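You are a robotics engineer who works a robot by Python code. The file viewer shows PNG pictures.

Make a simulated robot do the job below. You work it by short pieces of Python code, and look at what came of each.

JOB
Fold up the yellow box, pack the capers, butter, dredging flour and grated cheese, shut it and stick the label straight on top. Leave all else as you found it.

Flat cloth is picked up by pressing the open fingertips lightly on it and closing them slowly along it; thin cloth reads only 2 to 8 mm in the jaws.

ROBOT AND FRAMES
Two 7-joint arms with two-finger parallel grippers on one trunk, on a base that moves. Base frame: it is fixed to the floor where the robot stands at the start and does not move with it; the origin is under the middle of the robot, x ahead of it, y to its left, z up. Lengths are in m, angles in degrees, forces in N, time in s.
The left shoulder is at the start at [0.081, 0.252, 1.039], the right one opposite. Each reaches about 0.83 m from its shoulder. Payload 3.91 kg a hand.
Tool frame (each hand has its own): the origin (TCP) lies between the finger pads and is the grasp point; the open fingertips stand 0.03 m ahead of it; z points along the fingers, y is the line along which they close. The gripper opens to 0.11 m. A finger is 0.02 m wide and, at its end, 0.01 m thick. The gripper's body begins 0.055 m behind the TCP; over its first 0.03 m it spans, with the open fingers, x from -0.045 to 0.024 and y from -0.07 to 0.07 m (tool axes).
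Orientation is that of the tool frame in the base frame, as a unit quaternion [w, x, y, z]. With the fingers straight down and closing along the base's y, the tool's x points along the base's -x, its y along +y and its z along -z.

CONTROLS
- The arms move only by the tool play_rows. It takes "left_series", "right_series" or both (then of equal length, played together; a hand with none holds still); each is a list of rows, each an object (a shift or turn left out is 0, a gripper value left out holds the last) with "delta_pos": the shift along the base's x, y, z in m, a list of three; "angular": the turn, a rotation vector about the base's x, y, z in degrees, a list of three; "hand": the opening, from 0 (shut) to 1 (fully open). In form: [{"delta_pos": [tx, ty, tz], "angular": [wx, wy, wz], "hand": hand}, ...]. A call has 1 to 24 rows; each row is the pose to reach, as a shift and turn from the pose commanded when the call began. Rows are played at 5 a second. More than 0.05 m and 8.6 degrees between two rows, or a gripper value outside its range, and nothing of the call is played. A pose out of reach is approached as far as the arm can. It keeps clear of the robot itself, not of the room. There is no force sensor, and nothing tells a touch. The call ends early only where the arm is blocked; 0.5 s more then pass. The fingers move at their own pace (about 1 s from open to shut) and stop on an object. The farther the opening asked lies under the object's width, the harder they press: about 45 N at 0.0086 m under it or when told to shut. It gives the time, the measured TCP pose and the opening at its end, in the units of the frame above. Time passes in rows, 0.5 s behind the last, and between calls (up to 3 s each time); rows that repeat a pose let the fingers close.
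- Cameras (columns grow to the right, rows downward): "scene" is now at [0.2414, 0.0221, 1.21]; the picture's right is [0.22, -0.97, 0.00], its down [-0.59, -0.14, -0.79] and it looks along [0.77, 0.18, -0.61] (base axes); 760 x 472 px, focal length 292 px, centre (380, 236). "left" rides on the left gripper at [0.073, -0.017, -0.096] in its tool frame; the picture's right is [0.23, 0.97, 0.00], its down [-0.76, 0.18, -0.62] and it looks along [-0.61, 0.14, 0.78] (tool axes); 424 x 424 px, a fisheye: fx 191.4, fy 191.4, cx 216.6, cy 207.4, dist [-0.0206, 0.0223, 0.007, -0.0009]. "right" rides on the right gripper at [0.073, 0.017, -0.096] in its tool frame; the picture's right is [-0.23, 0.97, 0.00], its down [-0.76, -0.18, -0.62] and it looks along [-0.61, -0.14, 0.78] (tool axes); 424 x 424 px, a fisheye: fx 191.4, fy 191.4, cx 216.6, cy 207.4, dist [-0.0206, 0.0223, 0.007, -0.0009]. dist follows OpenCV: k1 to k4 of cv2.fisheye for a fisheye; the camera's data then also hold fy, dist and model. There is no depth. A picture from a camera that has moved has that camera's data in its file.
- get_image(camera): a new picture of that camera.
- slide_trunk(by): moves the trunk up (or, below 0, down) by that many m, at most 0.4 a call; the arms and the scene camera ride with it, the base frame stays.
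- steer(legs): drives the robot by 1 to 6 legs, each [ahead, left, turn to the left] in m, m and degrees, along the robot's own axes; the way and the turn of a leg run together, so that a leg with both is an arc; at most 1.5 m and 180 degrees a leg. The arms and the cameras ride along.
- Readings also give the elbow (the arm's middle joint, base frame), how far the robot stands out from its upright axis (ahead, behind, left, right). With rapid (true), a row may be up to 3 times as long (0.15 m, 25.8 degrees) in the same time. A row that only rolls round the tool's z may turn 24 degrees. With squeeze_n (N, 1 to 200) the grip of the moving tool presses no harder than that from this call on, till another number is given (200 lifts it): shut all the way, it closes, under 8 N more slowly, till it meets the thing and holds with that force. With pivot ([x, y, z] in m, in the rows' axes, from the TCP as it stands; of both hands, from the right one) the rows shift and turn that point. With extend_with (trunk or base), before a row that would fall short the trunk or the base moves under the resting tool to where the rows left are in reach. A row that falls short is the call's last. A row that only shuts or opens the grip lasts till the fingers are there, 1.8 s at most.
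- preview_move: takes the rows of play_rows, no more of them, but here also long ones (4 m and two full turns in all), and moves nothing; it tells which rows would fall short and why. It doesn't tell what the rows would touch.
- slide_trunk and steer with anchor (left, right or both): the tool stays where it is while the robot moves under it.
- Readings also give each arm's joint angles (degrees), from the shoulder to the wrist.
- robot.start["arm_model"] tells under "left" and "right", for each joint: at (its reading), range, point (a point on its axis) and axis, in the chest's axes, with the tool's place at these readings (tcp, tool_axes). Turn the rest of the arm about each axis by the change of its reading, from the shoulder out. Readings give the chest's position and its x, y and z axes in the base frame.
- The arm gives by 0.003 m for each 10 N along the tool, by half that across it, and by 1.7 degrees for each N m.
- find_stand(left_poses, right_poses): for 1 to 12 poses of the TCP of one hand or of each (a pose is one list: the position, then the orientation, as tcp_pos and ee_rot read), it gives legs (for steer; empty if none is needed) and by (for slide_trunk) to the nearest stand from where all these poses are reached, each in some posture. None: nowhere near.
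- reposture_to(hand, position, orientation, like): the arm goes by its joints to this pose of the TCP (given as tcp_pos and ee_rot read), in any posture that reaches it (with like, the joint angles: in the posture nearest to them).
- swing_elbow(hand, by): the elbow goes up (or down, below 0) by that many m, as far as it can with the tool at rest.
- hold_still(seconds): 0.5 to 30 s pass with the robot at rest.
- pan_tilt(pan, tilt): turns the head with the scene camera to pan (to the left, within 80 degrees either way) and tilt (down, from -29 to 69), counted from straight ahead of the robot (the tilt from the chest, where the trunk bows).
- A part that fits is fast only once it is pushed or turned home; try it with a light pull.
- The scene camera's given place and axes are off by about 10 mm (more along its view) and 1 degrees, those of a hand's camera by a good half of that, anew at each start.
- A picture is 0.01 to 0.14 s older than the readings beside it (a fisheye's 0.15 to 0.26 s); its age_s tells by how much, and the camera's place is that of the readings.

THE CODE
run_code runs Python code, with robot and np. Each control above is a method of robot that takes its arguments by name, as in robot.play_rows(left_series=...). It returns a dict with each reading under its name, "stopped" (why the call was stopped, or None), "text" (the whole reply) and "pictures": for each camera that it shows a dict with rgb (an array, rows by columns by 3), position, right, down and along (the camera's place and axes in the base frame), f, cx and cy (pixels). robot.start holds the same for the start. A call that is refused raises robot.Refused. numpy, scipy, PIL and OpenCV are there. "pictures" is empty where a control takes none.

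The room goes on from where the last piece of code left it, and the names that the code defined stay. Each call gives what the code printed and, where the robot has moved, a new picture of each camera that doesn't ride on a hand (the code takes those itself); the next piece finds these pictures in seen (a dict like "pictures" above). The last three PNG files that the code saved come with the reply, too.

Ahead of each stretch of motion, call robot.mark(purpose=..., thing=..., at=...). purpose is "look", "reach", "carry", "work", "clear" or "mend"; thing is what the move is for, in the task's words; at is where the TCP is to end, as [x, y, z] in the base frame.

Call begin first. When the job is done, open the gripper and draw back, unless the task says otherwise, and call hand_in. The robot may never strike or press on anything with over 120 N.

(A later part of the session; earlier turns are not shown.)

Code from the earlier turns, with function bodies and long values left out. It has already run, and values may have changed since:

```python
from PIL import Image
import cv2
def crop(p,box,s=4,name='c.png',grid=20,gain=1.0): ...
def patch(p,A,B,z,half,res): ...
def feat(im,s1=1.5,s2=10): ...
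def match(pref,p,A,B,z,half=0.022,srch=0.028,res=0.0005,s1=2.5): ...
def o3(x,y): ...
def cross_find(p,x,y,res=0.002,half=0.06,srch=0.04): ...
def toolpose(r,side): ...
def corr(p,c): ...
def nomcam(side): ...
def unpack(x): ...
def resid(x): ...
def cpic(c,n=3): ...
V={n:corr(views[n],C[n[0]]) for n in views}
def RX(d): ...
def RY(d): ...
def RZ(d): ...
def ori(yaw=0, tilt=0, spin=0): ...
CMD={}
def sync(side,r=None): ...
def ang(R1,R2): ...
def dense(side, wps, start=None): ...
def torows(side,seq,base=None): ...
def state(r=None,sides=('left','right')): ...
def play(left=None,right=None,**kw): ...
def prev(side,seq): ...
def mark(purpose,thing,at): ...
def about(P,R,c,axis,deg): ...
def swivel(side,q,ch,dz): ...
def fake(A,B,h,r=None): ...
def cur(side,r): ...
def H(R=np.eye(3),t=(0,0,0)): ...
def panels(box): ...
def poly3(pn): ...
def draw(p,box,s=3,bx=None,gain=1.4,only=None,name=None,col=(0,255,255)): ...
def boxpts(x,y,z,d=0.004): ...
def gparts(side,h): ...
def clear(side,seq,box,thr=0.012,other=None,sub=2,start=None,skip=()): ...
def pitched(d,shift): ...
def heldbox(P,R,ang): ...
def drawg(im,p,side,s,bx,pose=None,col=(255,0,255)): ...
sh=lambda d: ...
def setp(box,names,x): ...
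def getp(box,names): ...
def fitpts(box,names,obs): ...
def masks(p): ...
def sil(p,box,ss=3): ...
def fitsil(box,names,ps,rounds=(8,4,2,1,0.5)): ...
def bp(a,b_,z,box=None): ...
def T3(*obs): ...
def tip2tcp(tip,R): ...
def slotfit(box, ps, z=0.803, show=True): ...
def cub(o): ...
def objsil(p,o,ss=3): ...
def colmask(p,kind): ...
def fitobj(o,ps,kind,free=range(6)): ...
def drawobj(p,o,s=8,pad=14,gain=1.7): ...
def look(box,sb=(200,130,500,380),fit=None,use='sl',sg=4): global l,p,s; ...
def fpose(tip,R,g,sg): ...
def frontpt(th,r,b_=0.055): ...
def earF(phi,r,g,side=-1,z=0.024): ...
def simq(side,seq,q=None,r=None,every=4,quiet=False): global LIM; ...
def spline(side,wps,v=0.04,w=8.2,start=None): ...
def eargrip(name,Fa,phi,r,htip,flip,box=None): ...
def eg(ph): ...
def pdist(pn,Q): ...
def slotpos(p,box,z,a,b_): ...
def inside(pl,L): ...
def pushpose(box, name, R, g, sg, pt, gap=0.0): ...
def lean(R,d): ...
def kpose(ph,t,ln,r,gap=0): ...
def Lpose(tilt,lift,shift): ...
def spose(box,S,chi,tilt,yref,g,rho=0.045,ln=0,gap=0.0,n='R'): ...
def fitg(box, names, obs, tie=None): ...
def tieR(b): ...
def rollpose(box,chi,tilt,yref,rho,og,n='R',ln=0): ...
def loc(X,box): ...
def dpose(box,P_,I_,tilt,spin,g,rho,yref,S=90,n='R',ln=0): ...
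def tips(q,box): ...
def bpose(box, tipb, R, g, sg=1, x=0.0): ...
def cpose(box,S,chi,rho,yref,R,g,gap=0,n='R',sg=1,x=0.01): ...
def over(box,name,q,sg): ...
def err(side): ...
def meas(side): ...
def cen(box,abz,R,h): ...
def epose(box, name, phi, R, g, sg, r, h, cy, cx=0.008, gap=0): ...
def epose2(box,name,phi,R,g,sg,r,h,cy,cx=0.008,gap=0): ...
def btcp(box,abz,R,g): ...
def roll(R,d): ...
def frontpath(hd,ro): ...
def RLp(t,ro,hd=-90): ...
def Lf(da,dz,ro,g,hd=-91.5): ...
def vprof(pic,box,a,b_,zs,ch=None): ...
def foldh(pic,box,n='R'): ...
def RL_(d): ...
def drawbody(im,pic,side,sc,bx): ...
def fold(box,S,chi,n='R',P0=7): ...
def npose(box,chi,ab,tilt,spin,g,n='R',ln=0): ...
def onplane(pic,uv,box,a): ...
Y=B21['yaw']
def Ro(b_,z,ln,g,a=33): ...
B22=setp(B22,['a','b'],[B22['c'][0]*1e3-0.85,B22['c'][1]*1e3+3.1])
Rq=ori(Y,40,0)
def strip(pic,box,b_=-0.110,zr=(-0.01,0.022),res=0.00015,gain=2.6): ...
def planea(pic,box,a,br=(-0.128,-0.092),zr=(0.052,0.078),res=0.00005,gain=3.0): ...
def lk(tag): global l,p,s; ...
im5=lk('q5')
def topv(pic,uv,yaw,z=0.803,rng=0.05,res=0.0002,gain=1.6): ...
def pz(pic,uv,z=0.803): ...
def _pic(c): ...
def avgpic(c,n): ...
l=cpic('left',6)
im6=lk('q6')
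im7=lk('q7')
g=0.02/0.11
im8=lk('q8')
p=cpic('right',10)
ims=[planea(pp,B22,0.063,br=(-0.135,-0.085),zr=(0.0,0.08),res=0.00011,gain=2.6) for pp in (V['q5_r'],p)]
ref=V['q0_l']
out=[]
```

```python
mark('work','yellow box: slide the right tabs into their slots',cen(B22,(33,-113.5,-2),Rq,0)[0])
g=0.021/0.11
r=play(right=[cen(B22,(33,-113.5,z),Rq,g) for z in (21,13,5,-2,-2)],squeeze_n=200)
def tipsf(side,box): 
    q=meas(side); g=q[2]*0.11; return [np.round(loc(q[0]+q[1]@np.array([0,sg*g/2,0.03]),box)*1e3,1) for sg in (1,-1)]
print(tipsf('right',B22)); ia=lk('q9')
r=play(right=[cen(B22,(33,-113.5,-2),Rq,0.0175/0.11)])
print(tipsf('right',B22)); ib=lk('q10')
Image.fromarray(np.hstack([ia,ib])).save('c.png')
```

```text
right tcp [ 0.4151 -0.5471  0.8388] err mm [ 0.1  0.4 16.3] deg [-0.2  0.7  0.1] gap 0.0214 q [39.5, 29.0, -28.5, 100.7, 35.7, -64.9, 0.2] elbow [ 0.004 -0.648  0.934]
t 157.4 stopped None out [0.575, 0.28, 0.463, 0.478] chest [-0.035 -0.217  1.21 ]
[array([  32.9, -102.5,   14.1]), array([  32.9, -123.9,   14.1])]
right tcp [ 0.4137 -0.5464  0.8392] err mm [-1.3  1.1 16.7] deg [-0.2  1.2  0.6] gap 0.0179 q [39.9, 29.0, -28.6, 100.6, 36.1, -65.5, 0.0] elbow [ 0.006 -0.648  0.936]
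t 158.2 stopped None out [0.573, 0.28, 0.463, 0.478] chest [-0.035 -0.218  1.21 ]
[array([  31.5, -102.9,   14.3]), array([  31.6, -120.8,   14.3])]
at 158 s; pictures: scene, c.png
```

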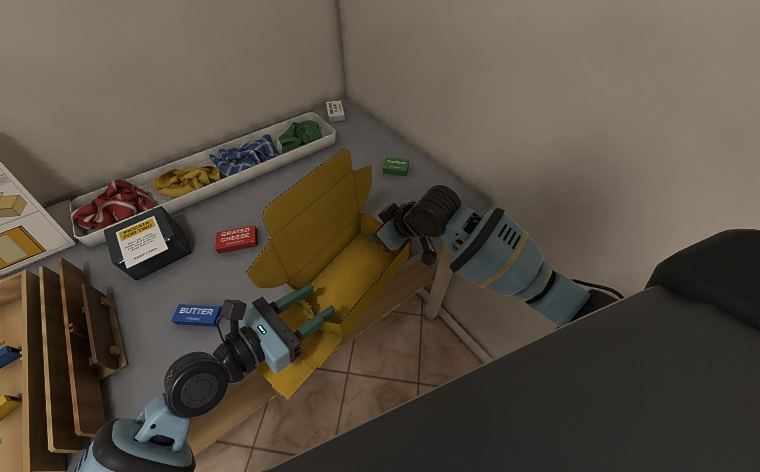

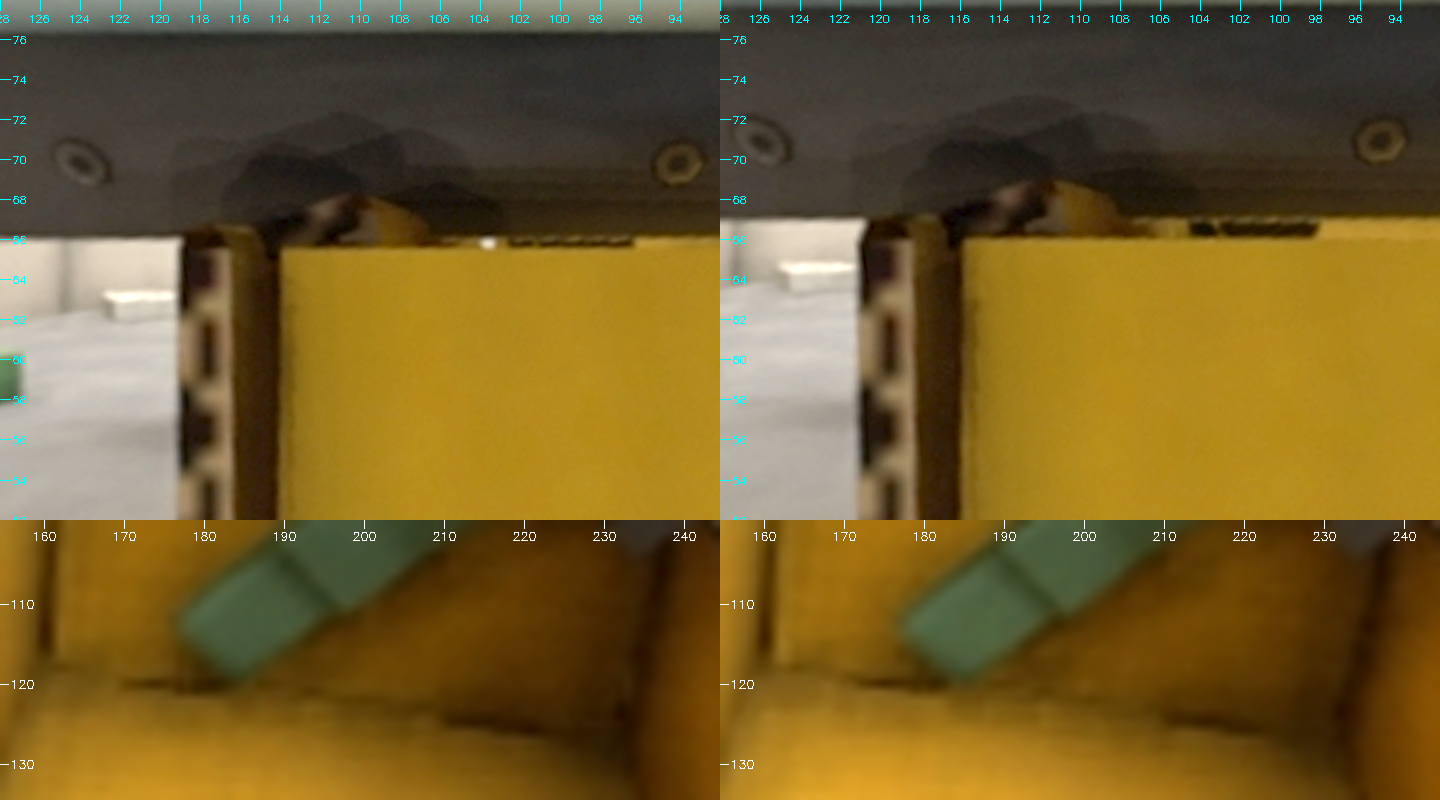

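```python
r=play(right=[cen(B22,(33,-113.5,-2),Rq,0.0142/0.11)])
print(tipsf('right',B22)); ic=lk('q11')
Image.fromarray(np.hstack([ib,ic])).save('c.png')
def raw(keys,bx=(135,225,290,275)):
    out=[]
    for k in keys:
        im=crop(V[k+'_r'],bx,s=5,name=None,gain=3.0,grid=10); cv2.putText(im,k,(600,200),0,0.8,(0,255,255),2); out.append(im)
    if len(out)%2: out.append(out[-1]*0)
    n=len(out)//2; Image.fromarray(np.hstack([np.vstack(out[:n]),np.vstack(out[n:])])).save('cr.png')
raw(['q0','q1','q3','q4','q6','q7','q9','q10','q11'])
```

```text
right tcp [ 0.4135 -0.5458  0.8392] err mm [-1.5  1.7 16.7] deg [-0.   1.3  0.5] gap 0.0149 q [39.9, 29.0, -28.6, 100.6, 36.5, -65.5, -0.2] elbow [ 0.006 -0.648  0.936]
t 158.8 stopped None out [0.572, 0.28, 0.463, 0.478] chest [-0.035 -0.218  1.21 ]
[array([  31.4, -103.8,   14.3]), array([  31.6, -118.7,   14.3])]
at 159 s; pictures: scene, c.png, cr.png
```

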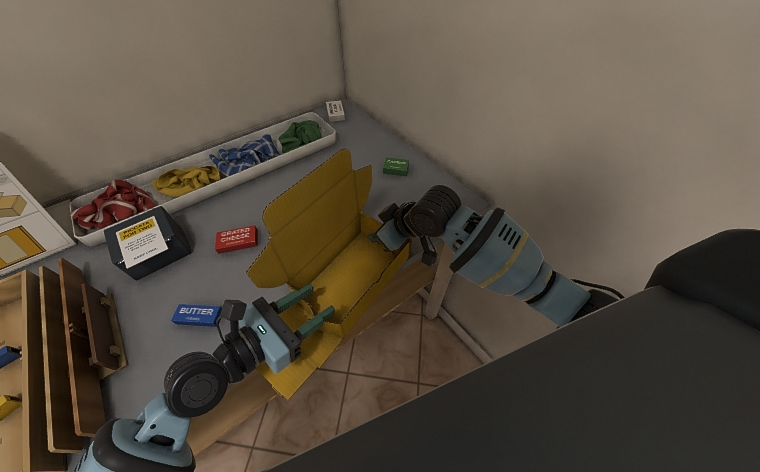

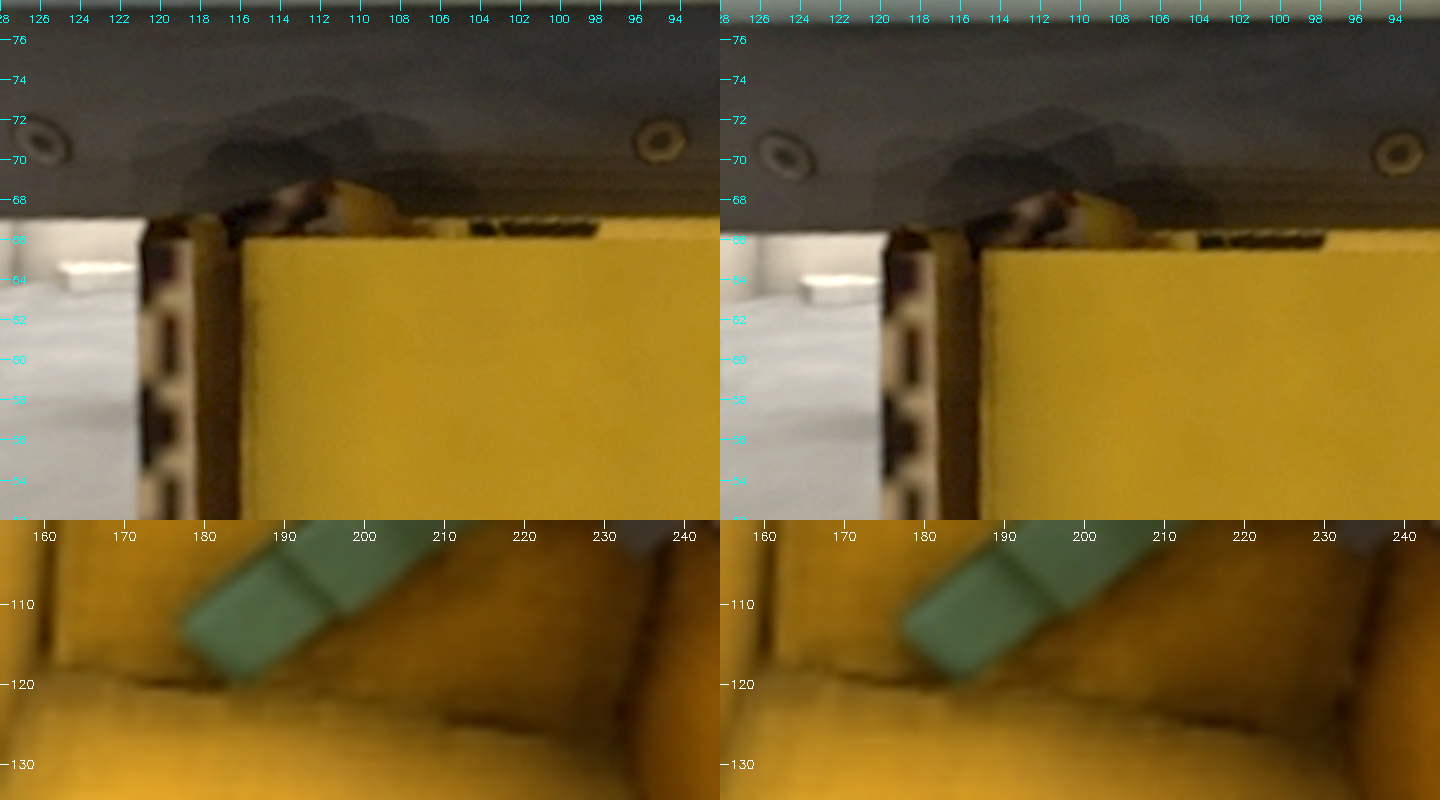

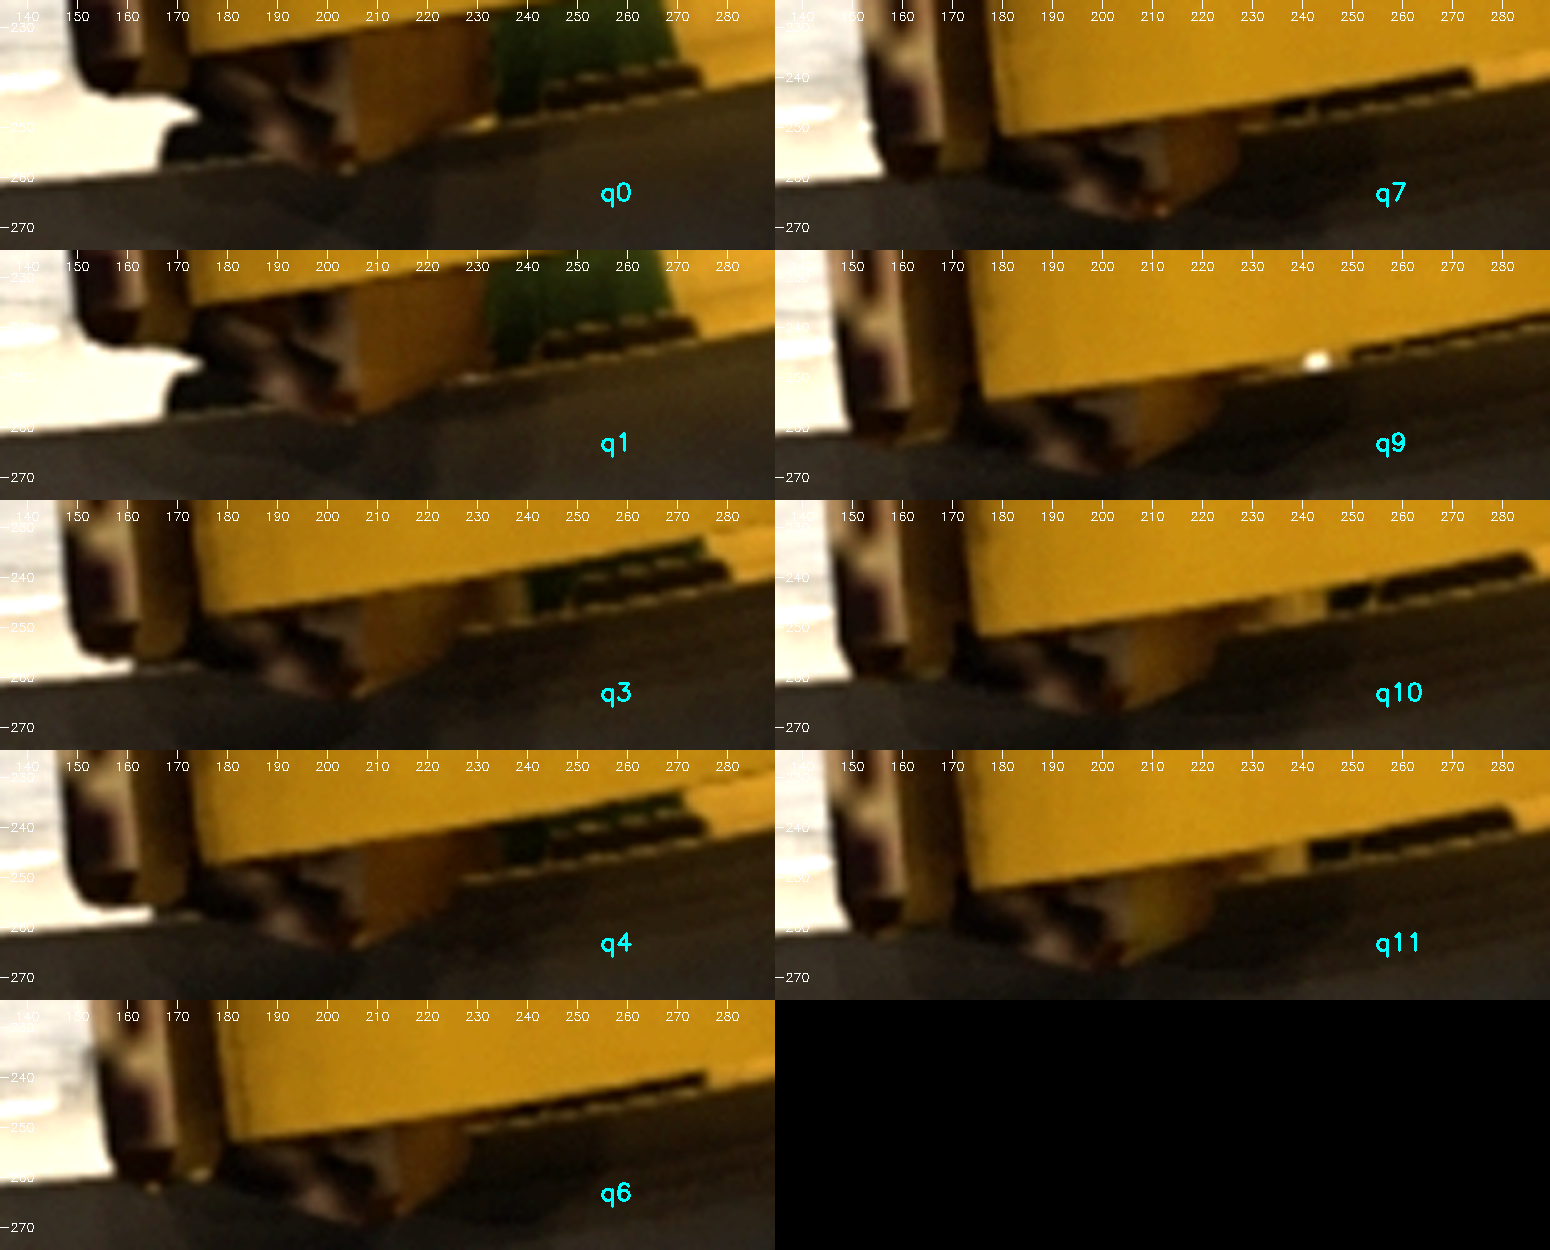

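```python
r=play(right=[cen(B22,(33,-115.5,-1),Rq,0.011/0.11)]*2)
print(tipsf('right',B22)); id_=lk('q12')
Image.fromarray(np.hstack([ic,id_])).save('c.png')
raw(['q4','q6','q11','q12'])
```

```text
right tcp [ 0.4135 -0.5458  0.8392] err mm [-2.   3.6 15.7] deg [0.1 1.5 0.6] gap 0.0128 q [39.9, 29.1, -28.6, 100.5, 36.7, -65.4, -0.2] elbow [ 0.006 -0.648  0.936]
t 159.3 stopped None out [0.572, 0.28, 0.463, 0.478] chest [-0.035 -0.217  1.21 ]
[array([  31.4, -104.7,   14.3]), array([  31.5, -117.5,   14.2])]
at 159 s; pictures: scene, c.png, cr.png
```

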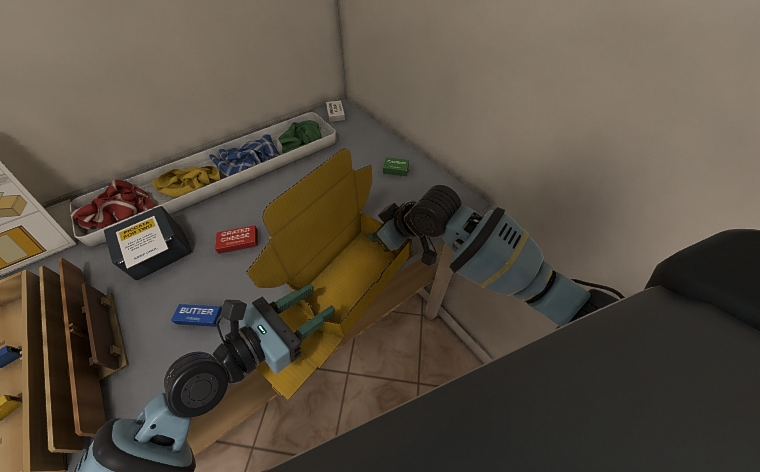

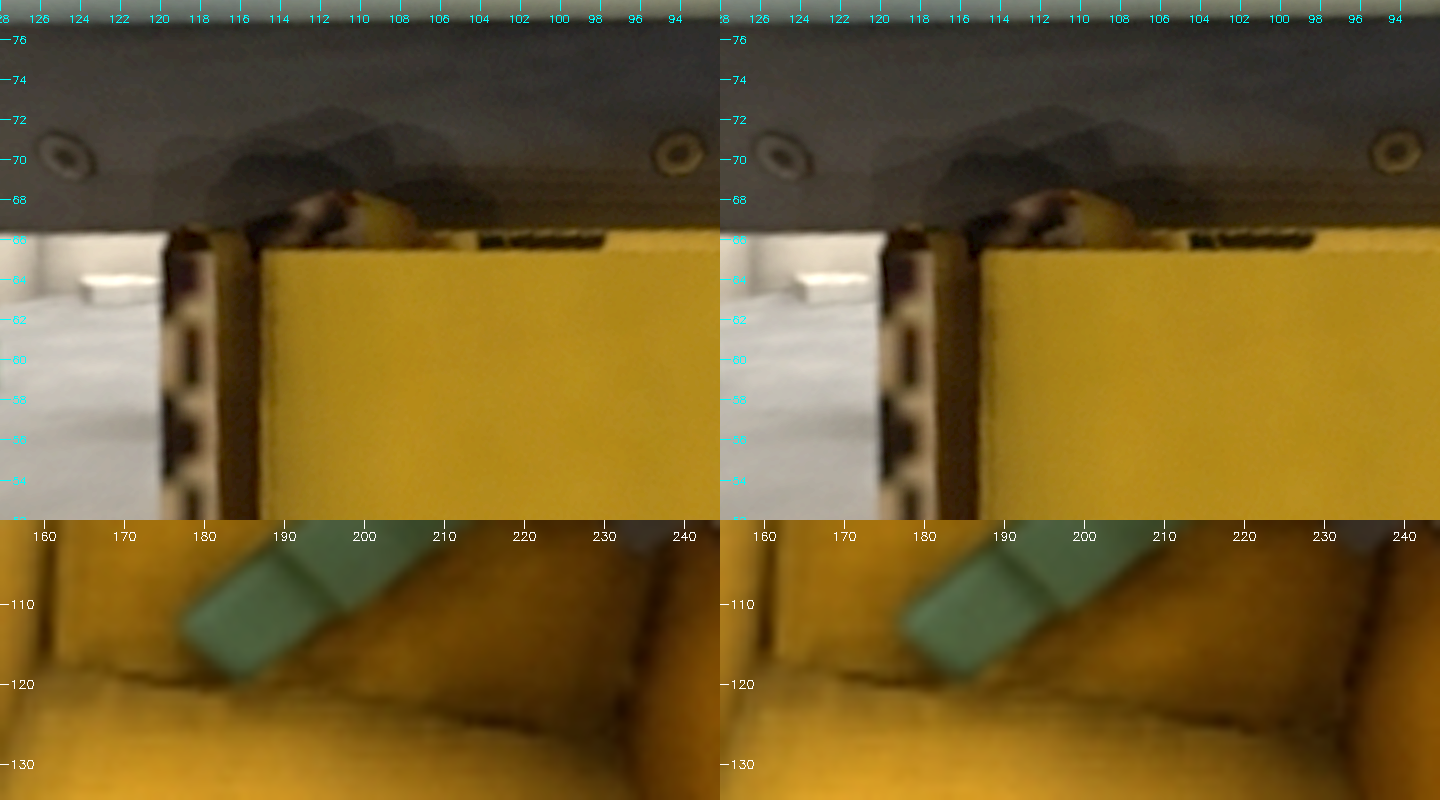

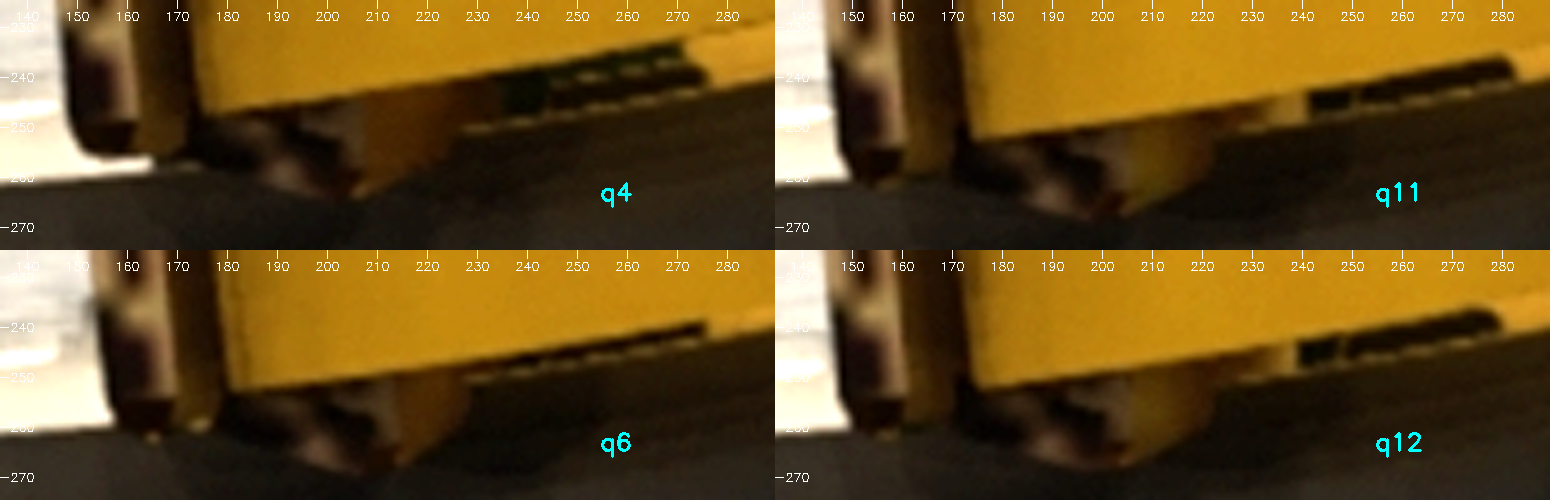

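```python
r=play(right=[cen(B22,(33,-114,-1),Rq,0.0079/0.11)]*2)
print(tipsf('right',B22)); ie=lk('q13')
Image.fromarray(np.hstack([id_,ie])).save('c.png')
raw(['q4','q6','q12','q13'])
```

```text
right tcp [ 0.4148 -0.5479  0.8385] err mm [-0.3  0.1 15. ] deg [-0.3  1.5  0.1] gap 0.0101 q [40.0, 28.9, -28.7, 100.6, 35.8, -65.9, 0.4] elbow [ 0.004 -0.643  0.931]
t 159.8 stopped None out [0.572, 0.28, 0.463, 0.477] chest [-0.035 -0.218  1.21 ]
[array([  32.1, -108.7,   13.5]), array([  32.1, -118.8,   13.5])]
at 160 s; pictures: scene, c.png, cr.png
```

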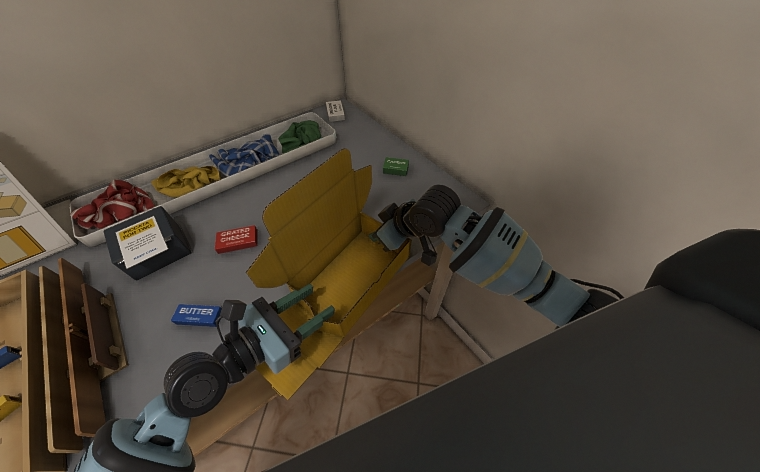

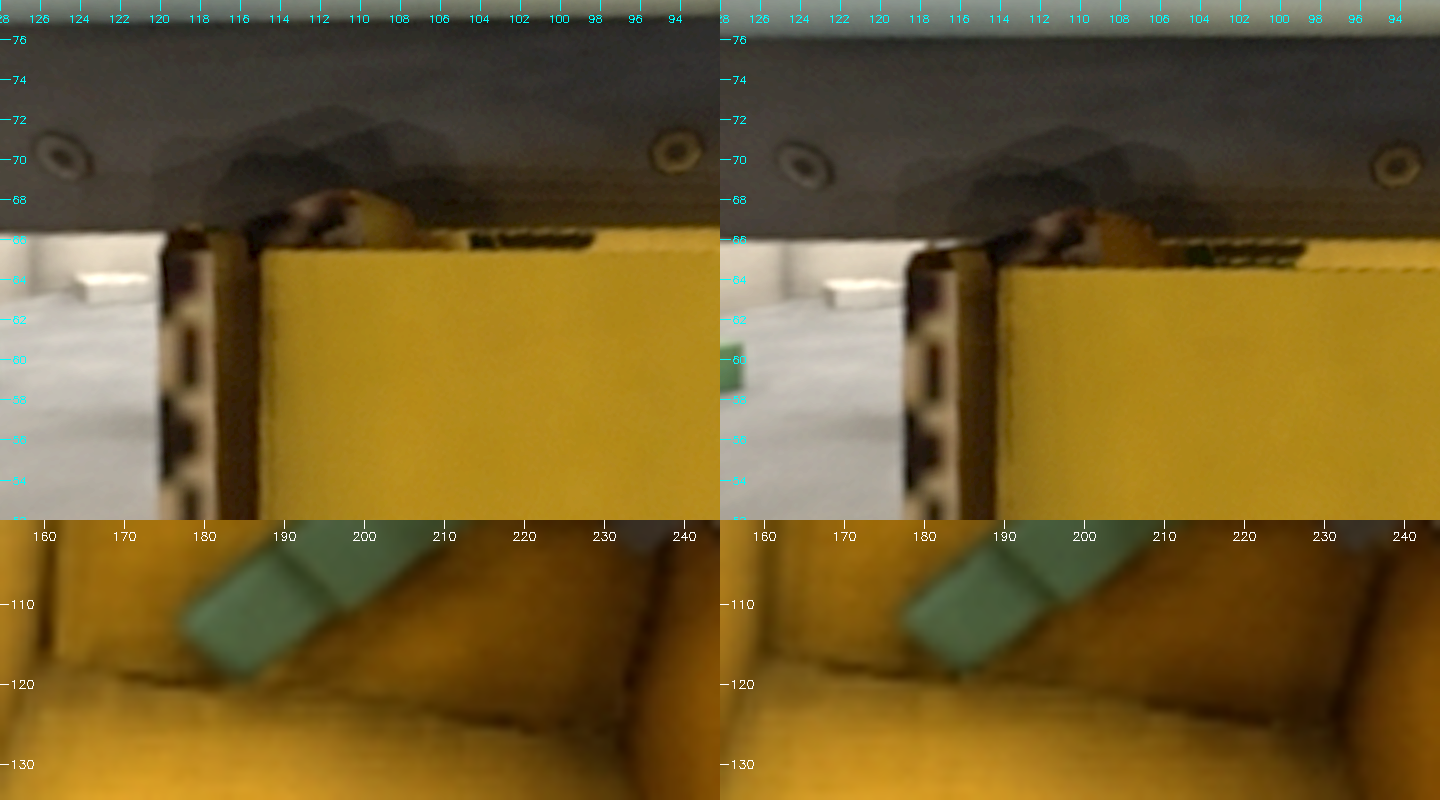

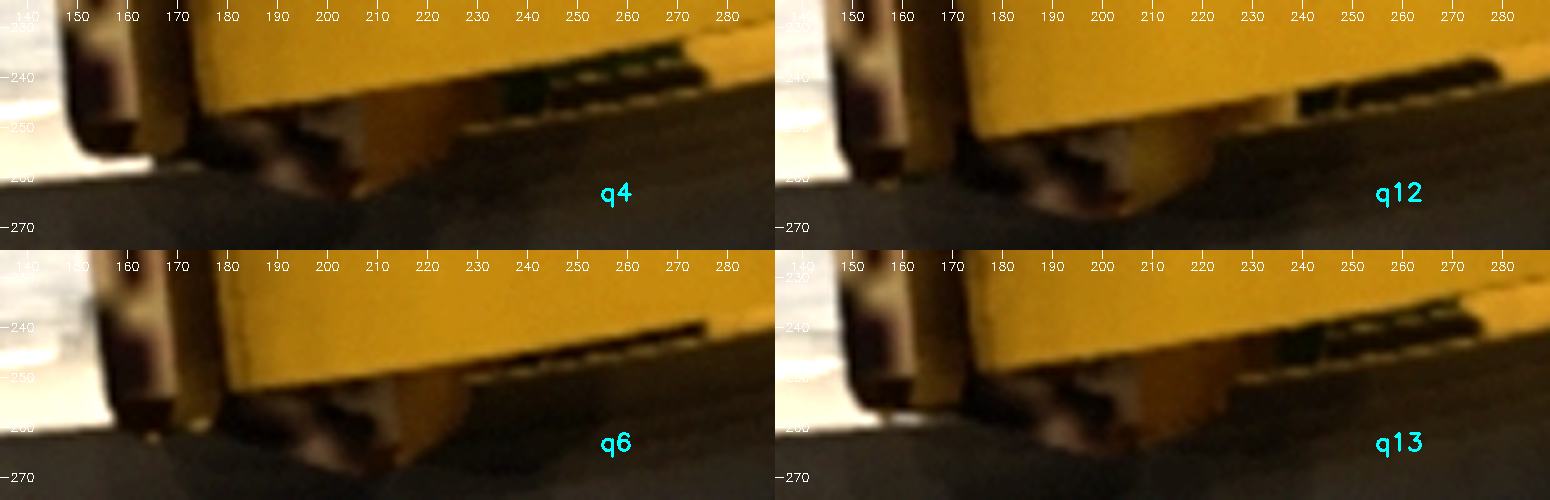

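```python
a=crop(V['blk_r'],(140,80,300,200),s=7,name=None,gain=2.3,grid=10)
Image.fromarray(a).save('c.png')
b=crop(V['pin_r'],(0,0,424,300),s=3,name=None,gain=2.2,grid=20)
Image.fromarray(b).save('cr.png')
s=cpic('scene',10)
c=crop(s,(250,345,330,405),s=9,name=None,gain=1.6,grid=10); d=crop(V['pin_l'],(155,65,255,125),s=9,name=None,gain=2.3,grid=10)
Image.fromarray(np.hstack([c,d])).save('cl.png')
```

```text
at 160 s; pictures: c.png, cr.png, cl.png
```

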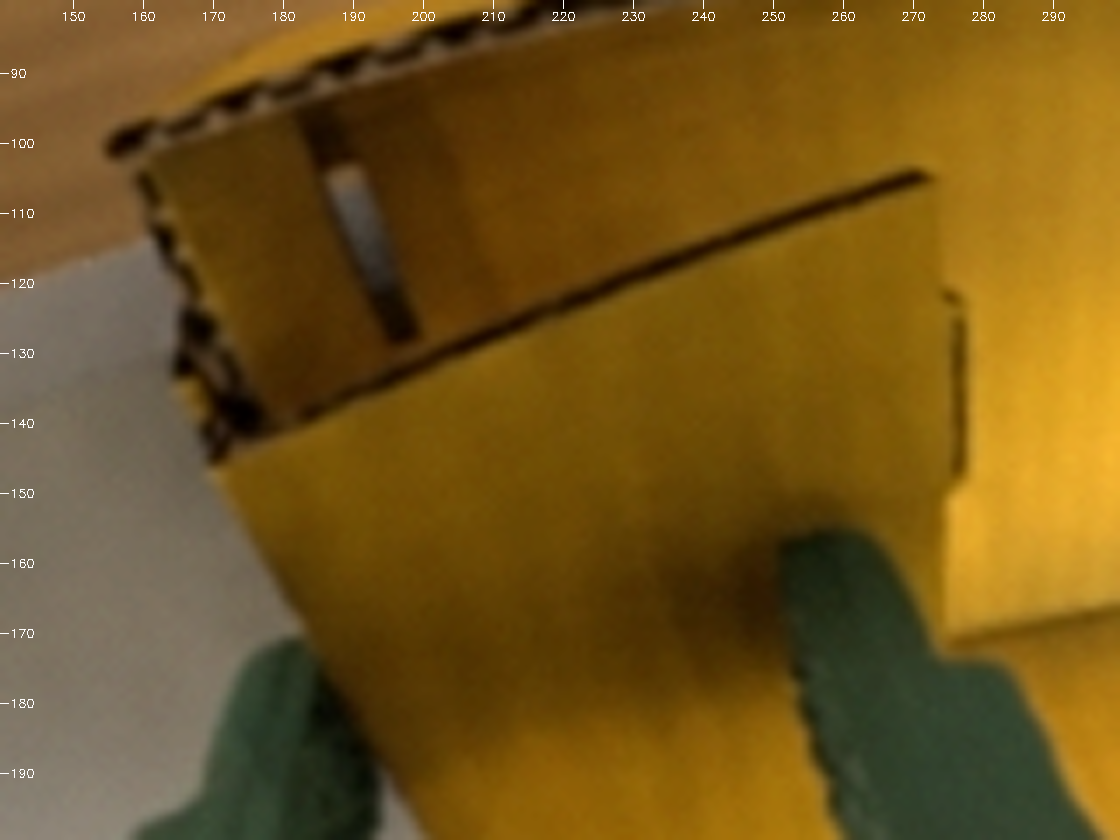

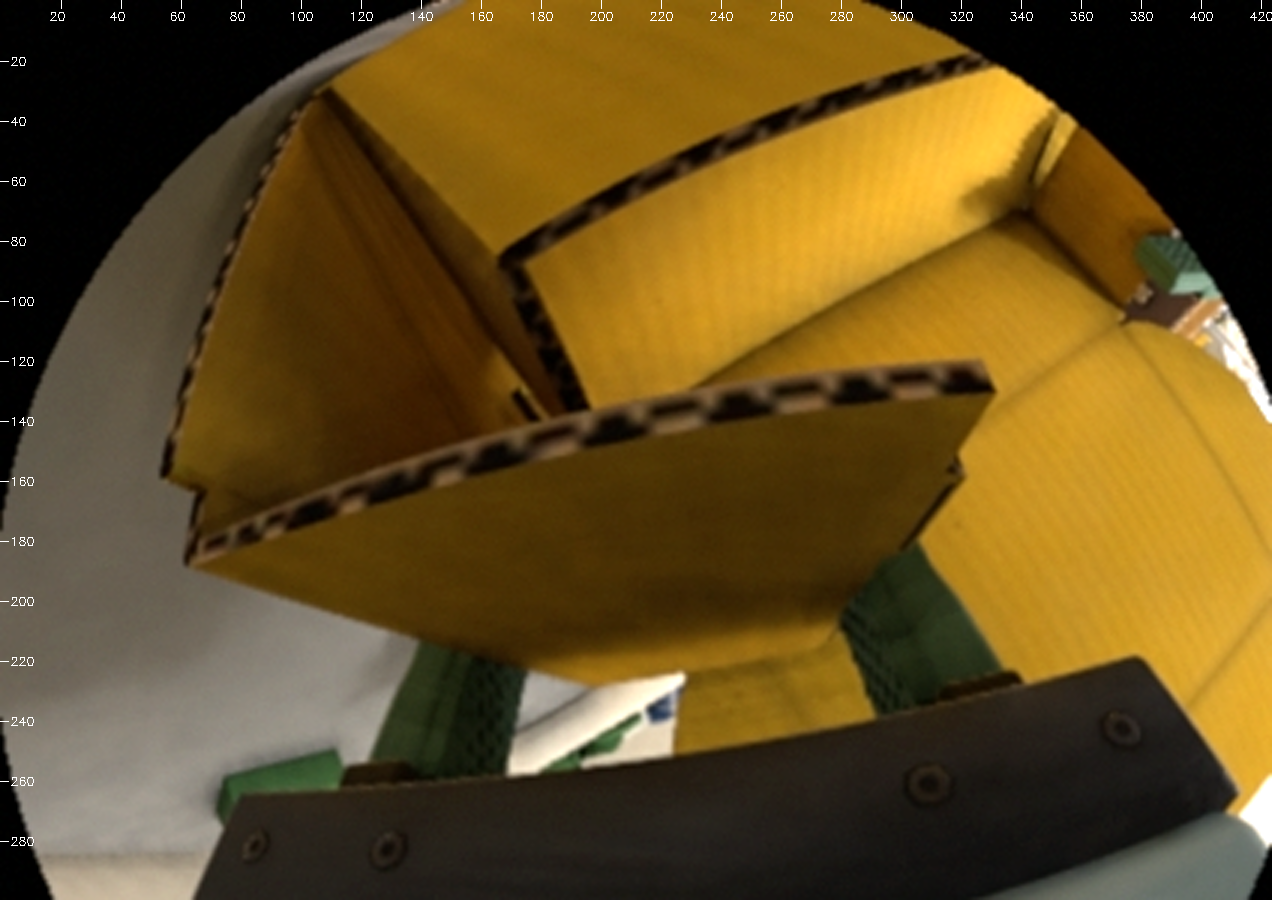

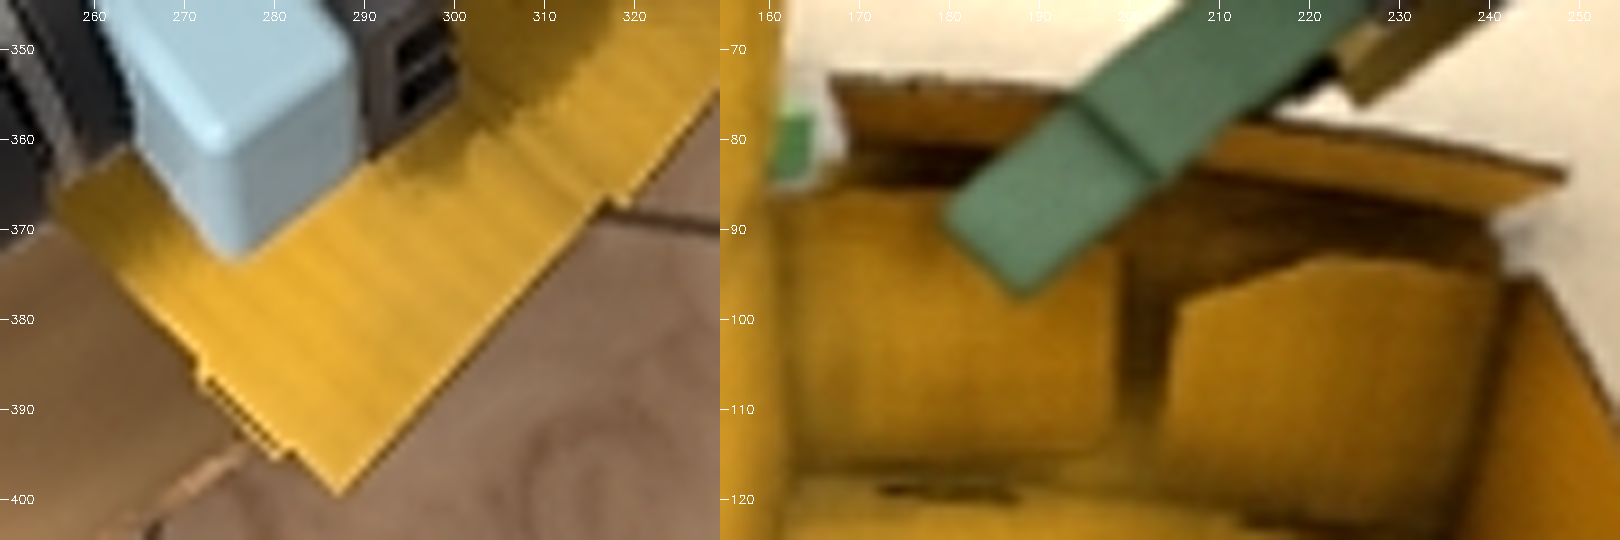

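```python
Rl=lean(Rq,-3.0); print(np.round(RZ(-Y)@Rl[:,2],3))
mark('work','yellow box: press the right inner wall out against the ears',cen(B22,(33,-117,-1),Rl,0)[0])
r=play(right=[cen(B22,(33,-115.5,-1),lean(Rq,-1.5),0.0079/0.11),cen(B22,(33,-117.2,-1),Rl,0.0079/0.11),cen(B22,(33,-117.2,-1),Rl,0.0079/0.11)])
print(tipsf('right',B22)); if_=lk('q14')
Image.fromarray(np.hstack([ie,if_])).save('c.png')
raw(['q6','q12','q13','q14'])
```

```text
[ 0.643 -0.04  -0.765]
right tcp [ 0.415  -0.5484  0.8385] err mm [-0.6  1.6 15.1] deg [0.6 1.8 0.7] gap 0.0102 q [40.0, 29.0, -29.2, 101.0, 34.3, -65.7, -0.3] elbow [ 0.002 -0.647  0.933]
t 160.7 stopped None out [0.572, 0.28, 0.463, 0.478] chest [-0.035 -0.218  1.21 ]
[array([  32.2, -109.8,   13.4]), array([  32.3, -120. ,   13.7])]
at 161 s; pictures: scene, c.png, cr.png
```

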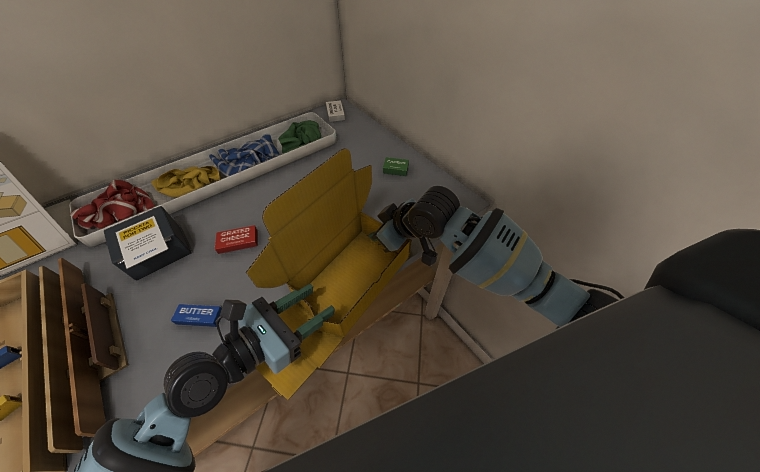

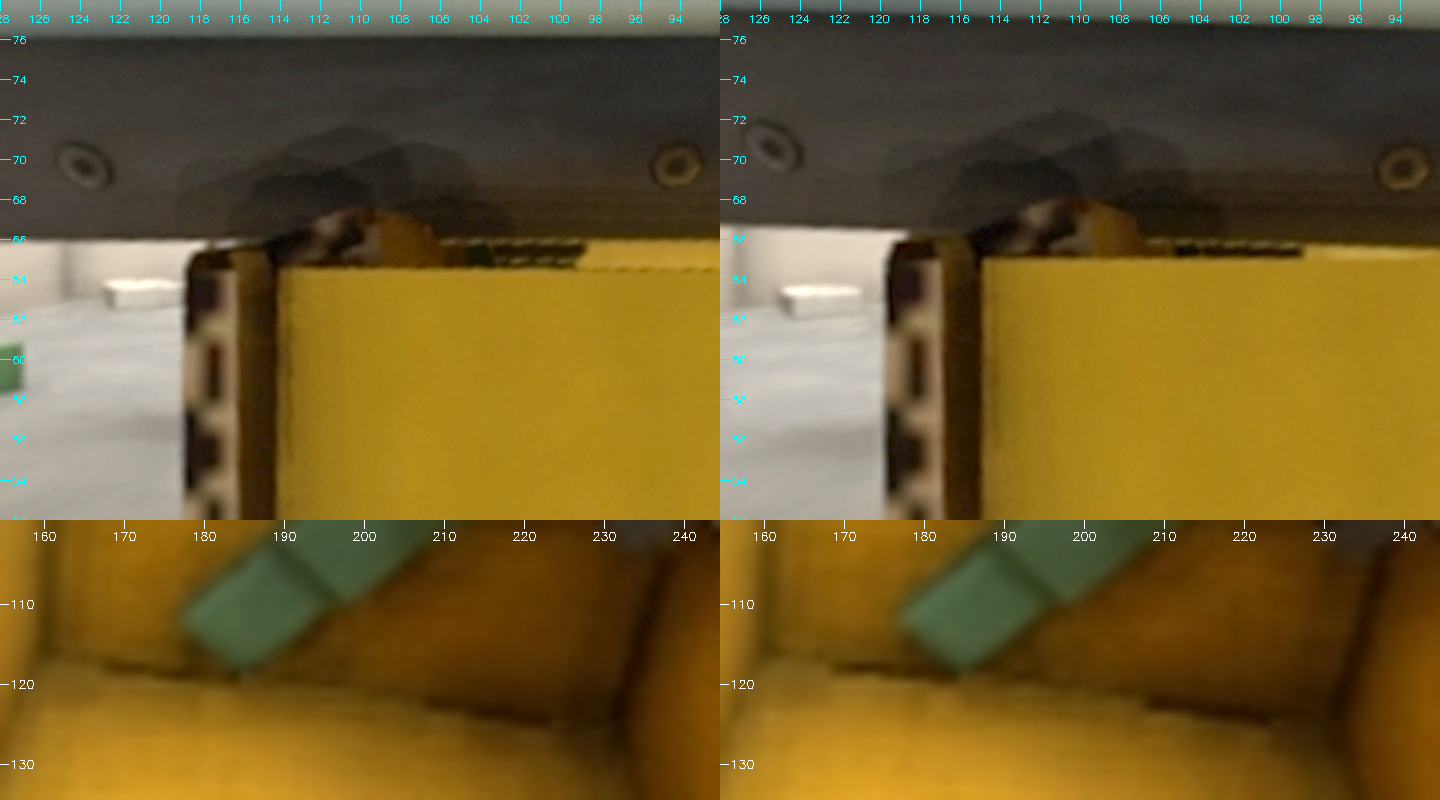

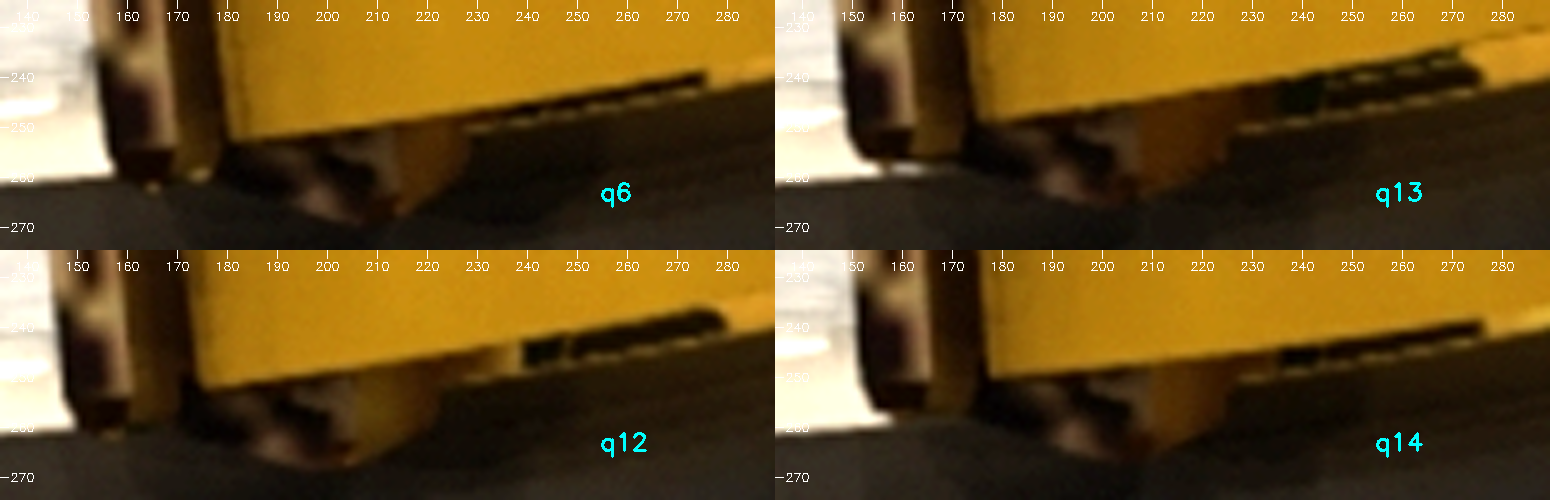

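```python
Rl=lean(Rq,-2.0); g=0.0135/0.11
mark('mend','yellow box: let the front wall stand square',cen(B22,(33,-114.5,26),Rl,0)[0])
PL,RL_,hL=CMD['left']; print(PL,hL*0.11,tipsf('left',B22))
ea=RZ(Y)@np.array([1.,0,0])
qL=(PL+np.array([0,0,0.0045])-ea*0.001,RL_,hL+0.0032/0.11)
q0L=(PL,RL_,hL)
r=play(right=[cen(B22,(33,-116,4),Rl,g),cen(B22,(33,-115,15),Rl,g),cen(B22,(33,-114.5,26),Rl,g),cen(B22,(33,-114.5,26),Rl,g),cen(B22,(33,-114.5,26),Rl,g)],left=[q0L,q0L,q0L,qL,qL])
print(tipsf('right',B22),tipsf('left',B22)); ig=lk('q15')
Image.fromarray(np.hstack([im8,ig])).save('c.png')
a=crop(V['q8_l'],(100,60,310,250),s=4,name=None,gain=1.5); b=crop(l,(100,60,310,250),s=4,name=None,gain=1.5)
Image.fromarray(np.hstack([a,b])).save('cl.png')
```

```text
[ 0.3382 -0.3248  0.866 ] 0.052000000000000005 [array([-31. ,  96.1,  62.4]), array([20.3, 89.1, 62.3])]
left tcp [ 0.3389 -0.3258  0.8736] err mm [ 1.6 -0.8  3.1] deg [-0.  -0.   0.2] gap 0.0554 q [30.0, 27.3, -44.0, 110.2, 66.7, -29.4, 139.4] elbow [0.166 0.123 0.908]
right tcp [ 0.4164 -0.5498  0.8486] err mm [ 1.4 -2.1 -1.9] deg [-0.2 -0.1  0.1] gap 0.0129 q [39.7, 29.5, -28.5, 103.1, 33.7, -65.8, 0.8] elbow [ 0.006 -0.65   0.936]
t 162.0 stopped None out [0.575, 0.28, 0.462, 0.481] chest [-0.032 -0.218  1.21 ]
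[array([  33.8, -110.5,   23.9]), array([  33.8, -123.4,   24.4])] [array([-32.5,  95.4,  64.3]), array([22.4, 87.9, 64.4])]
at 162 s; pictures: scene, c.png, cl.png
```

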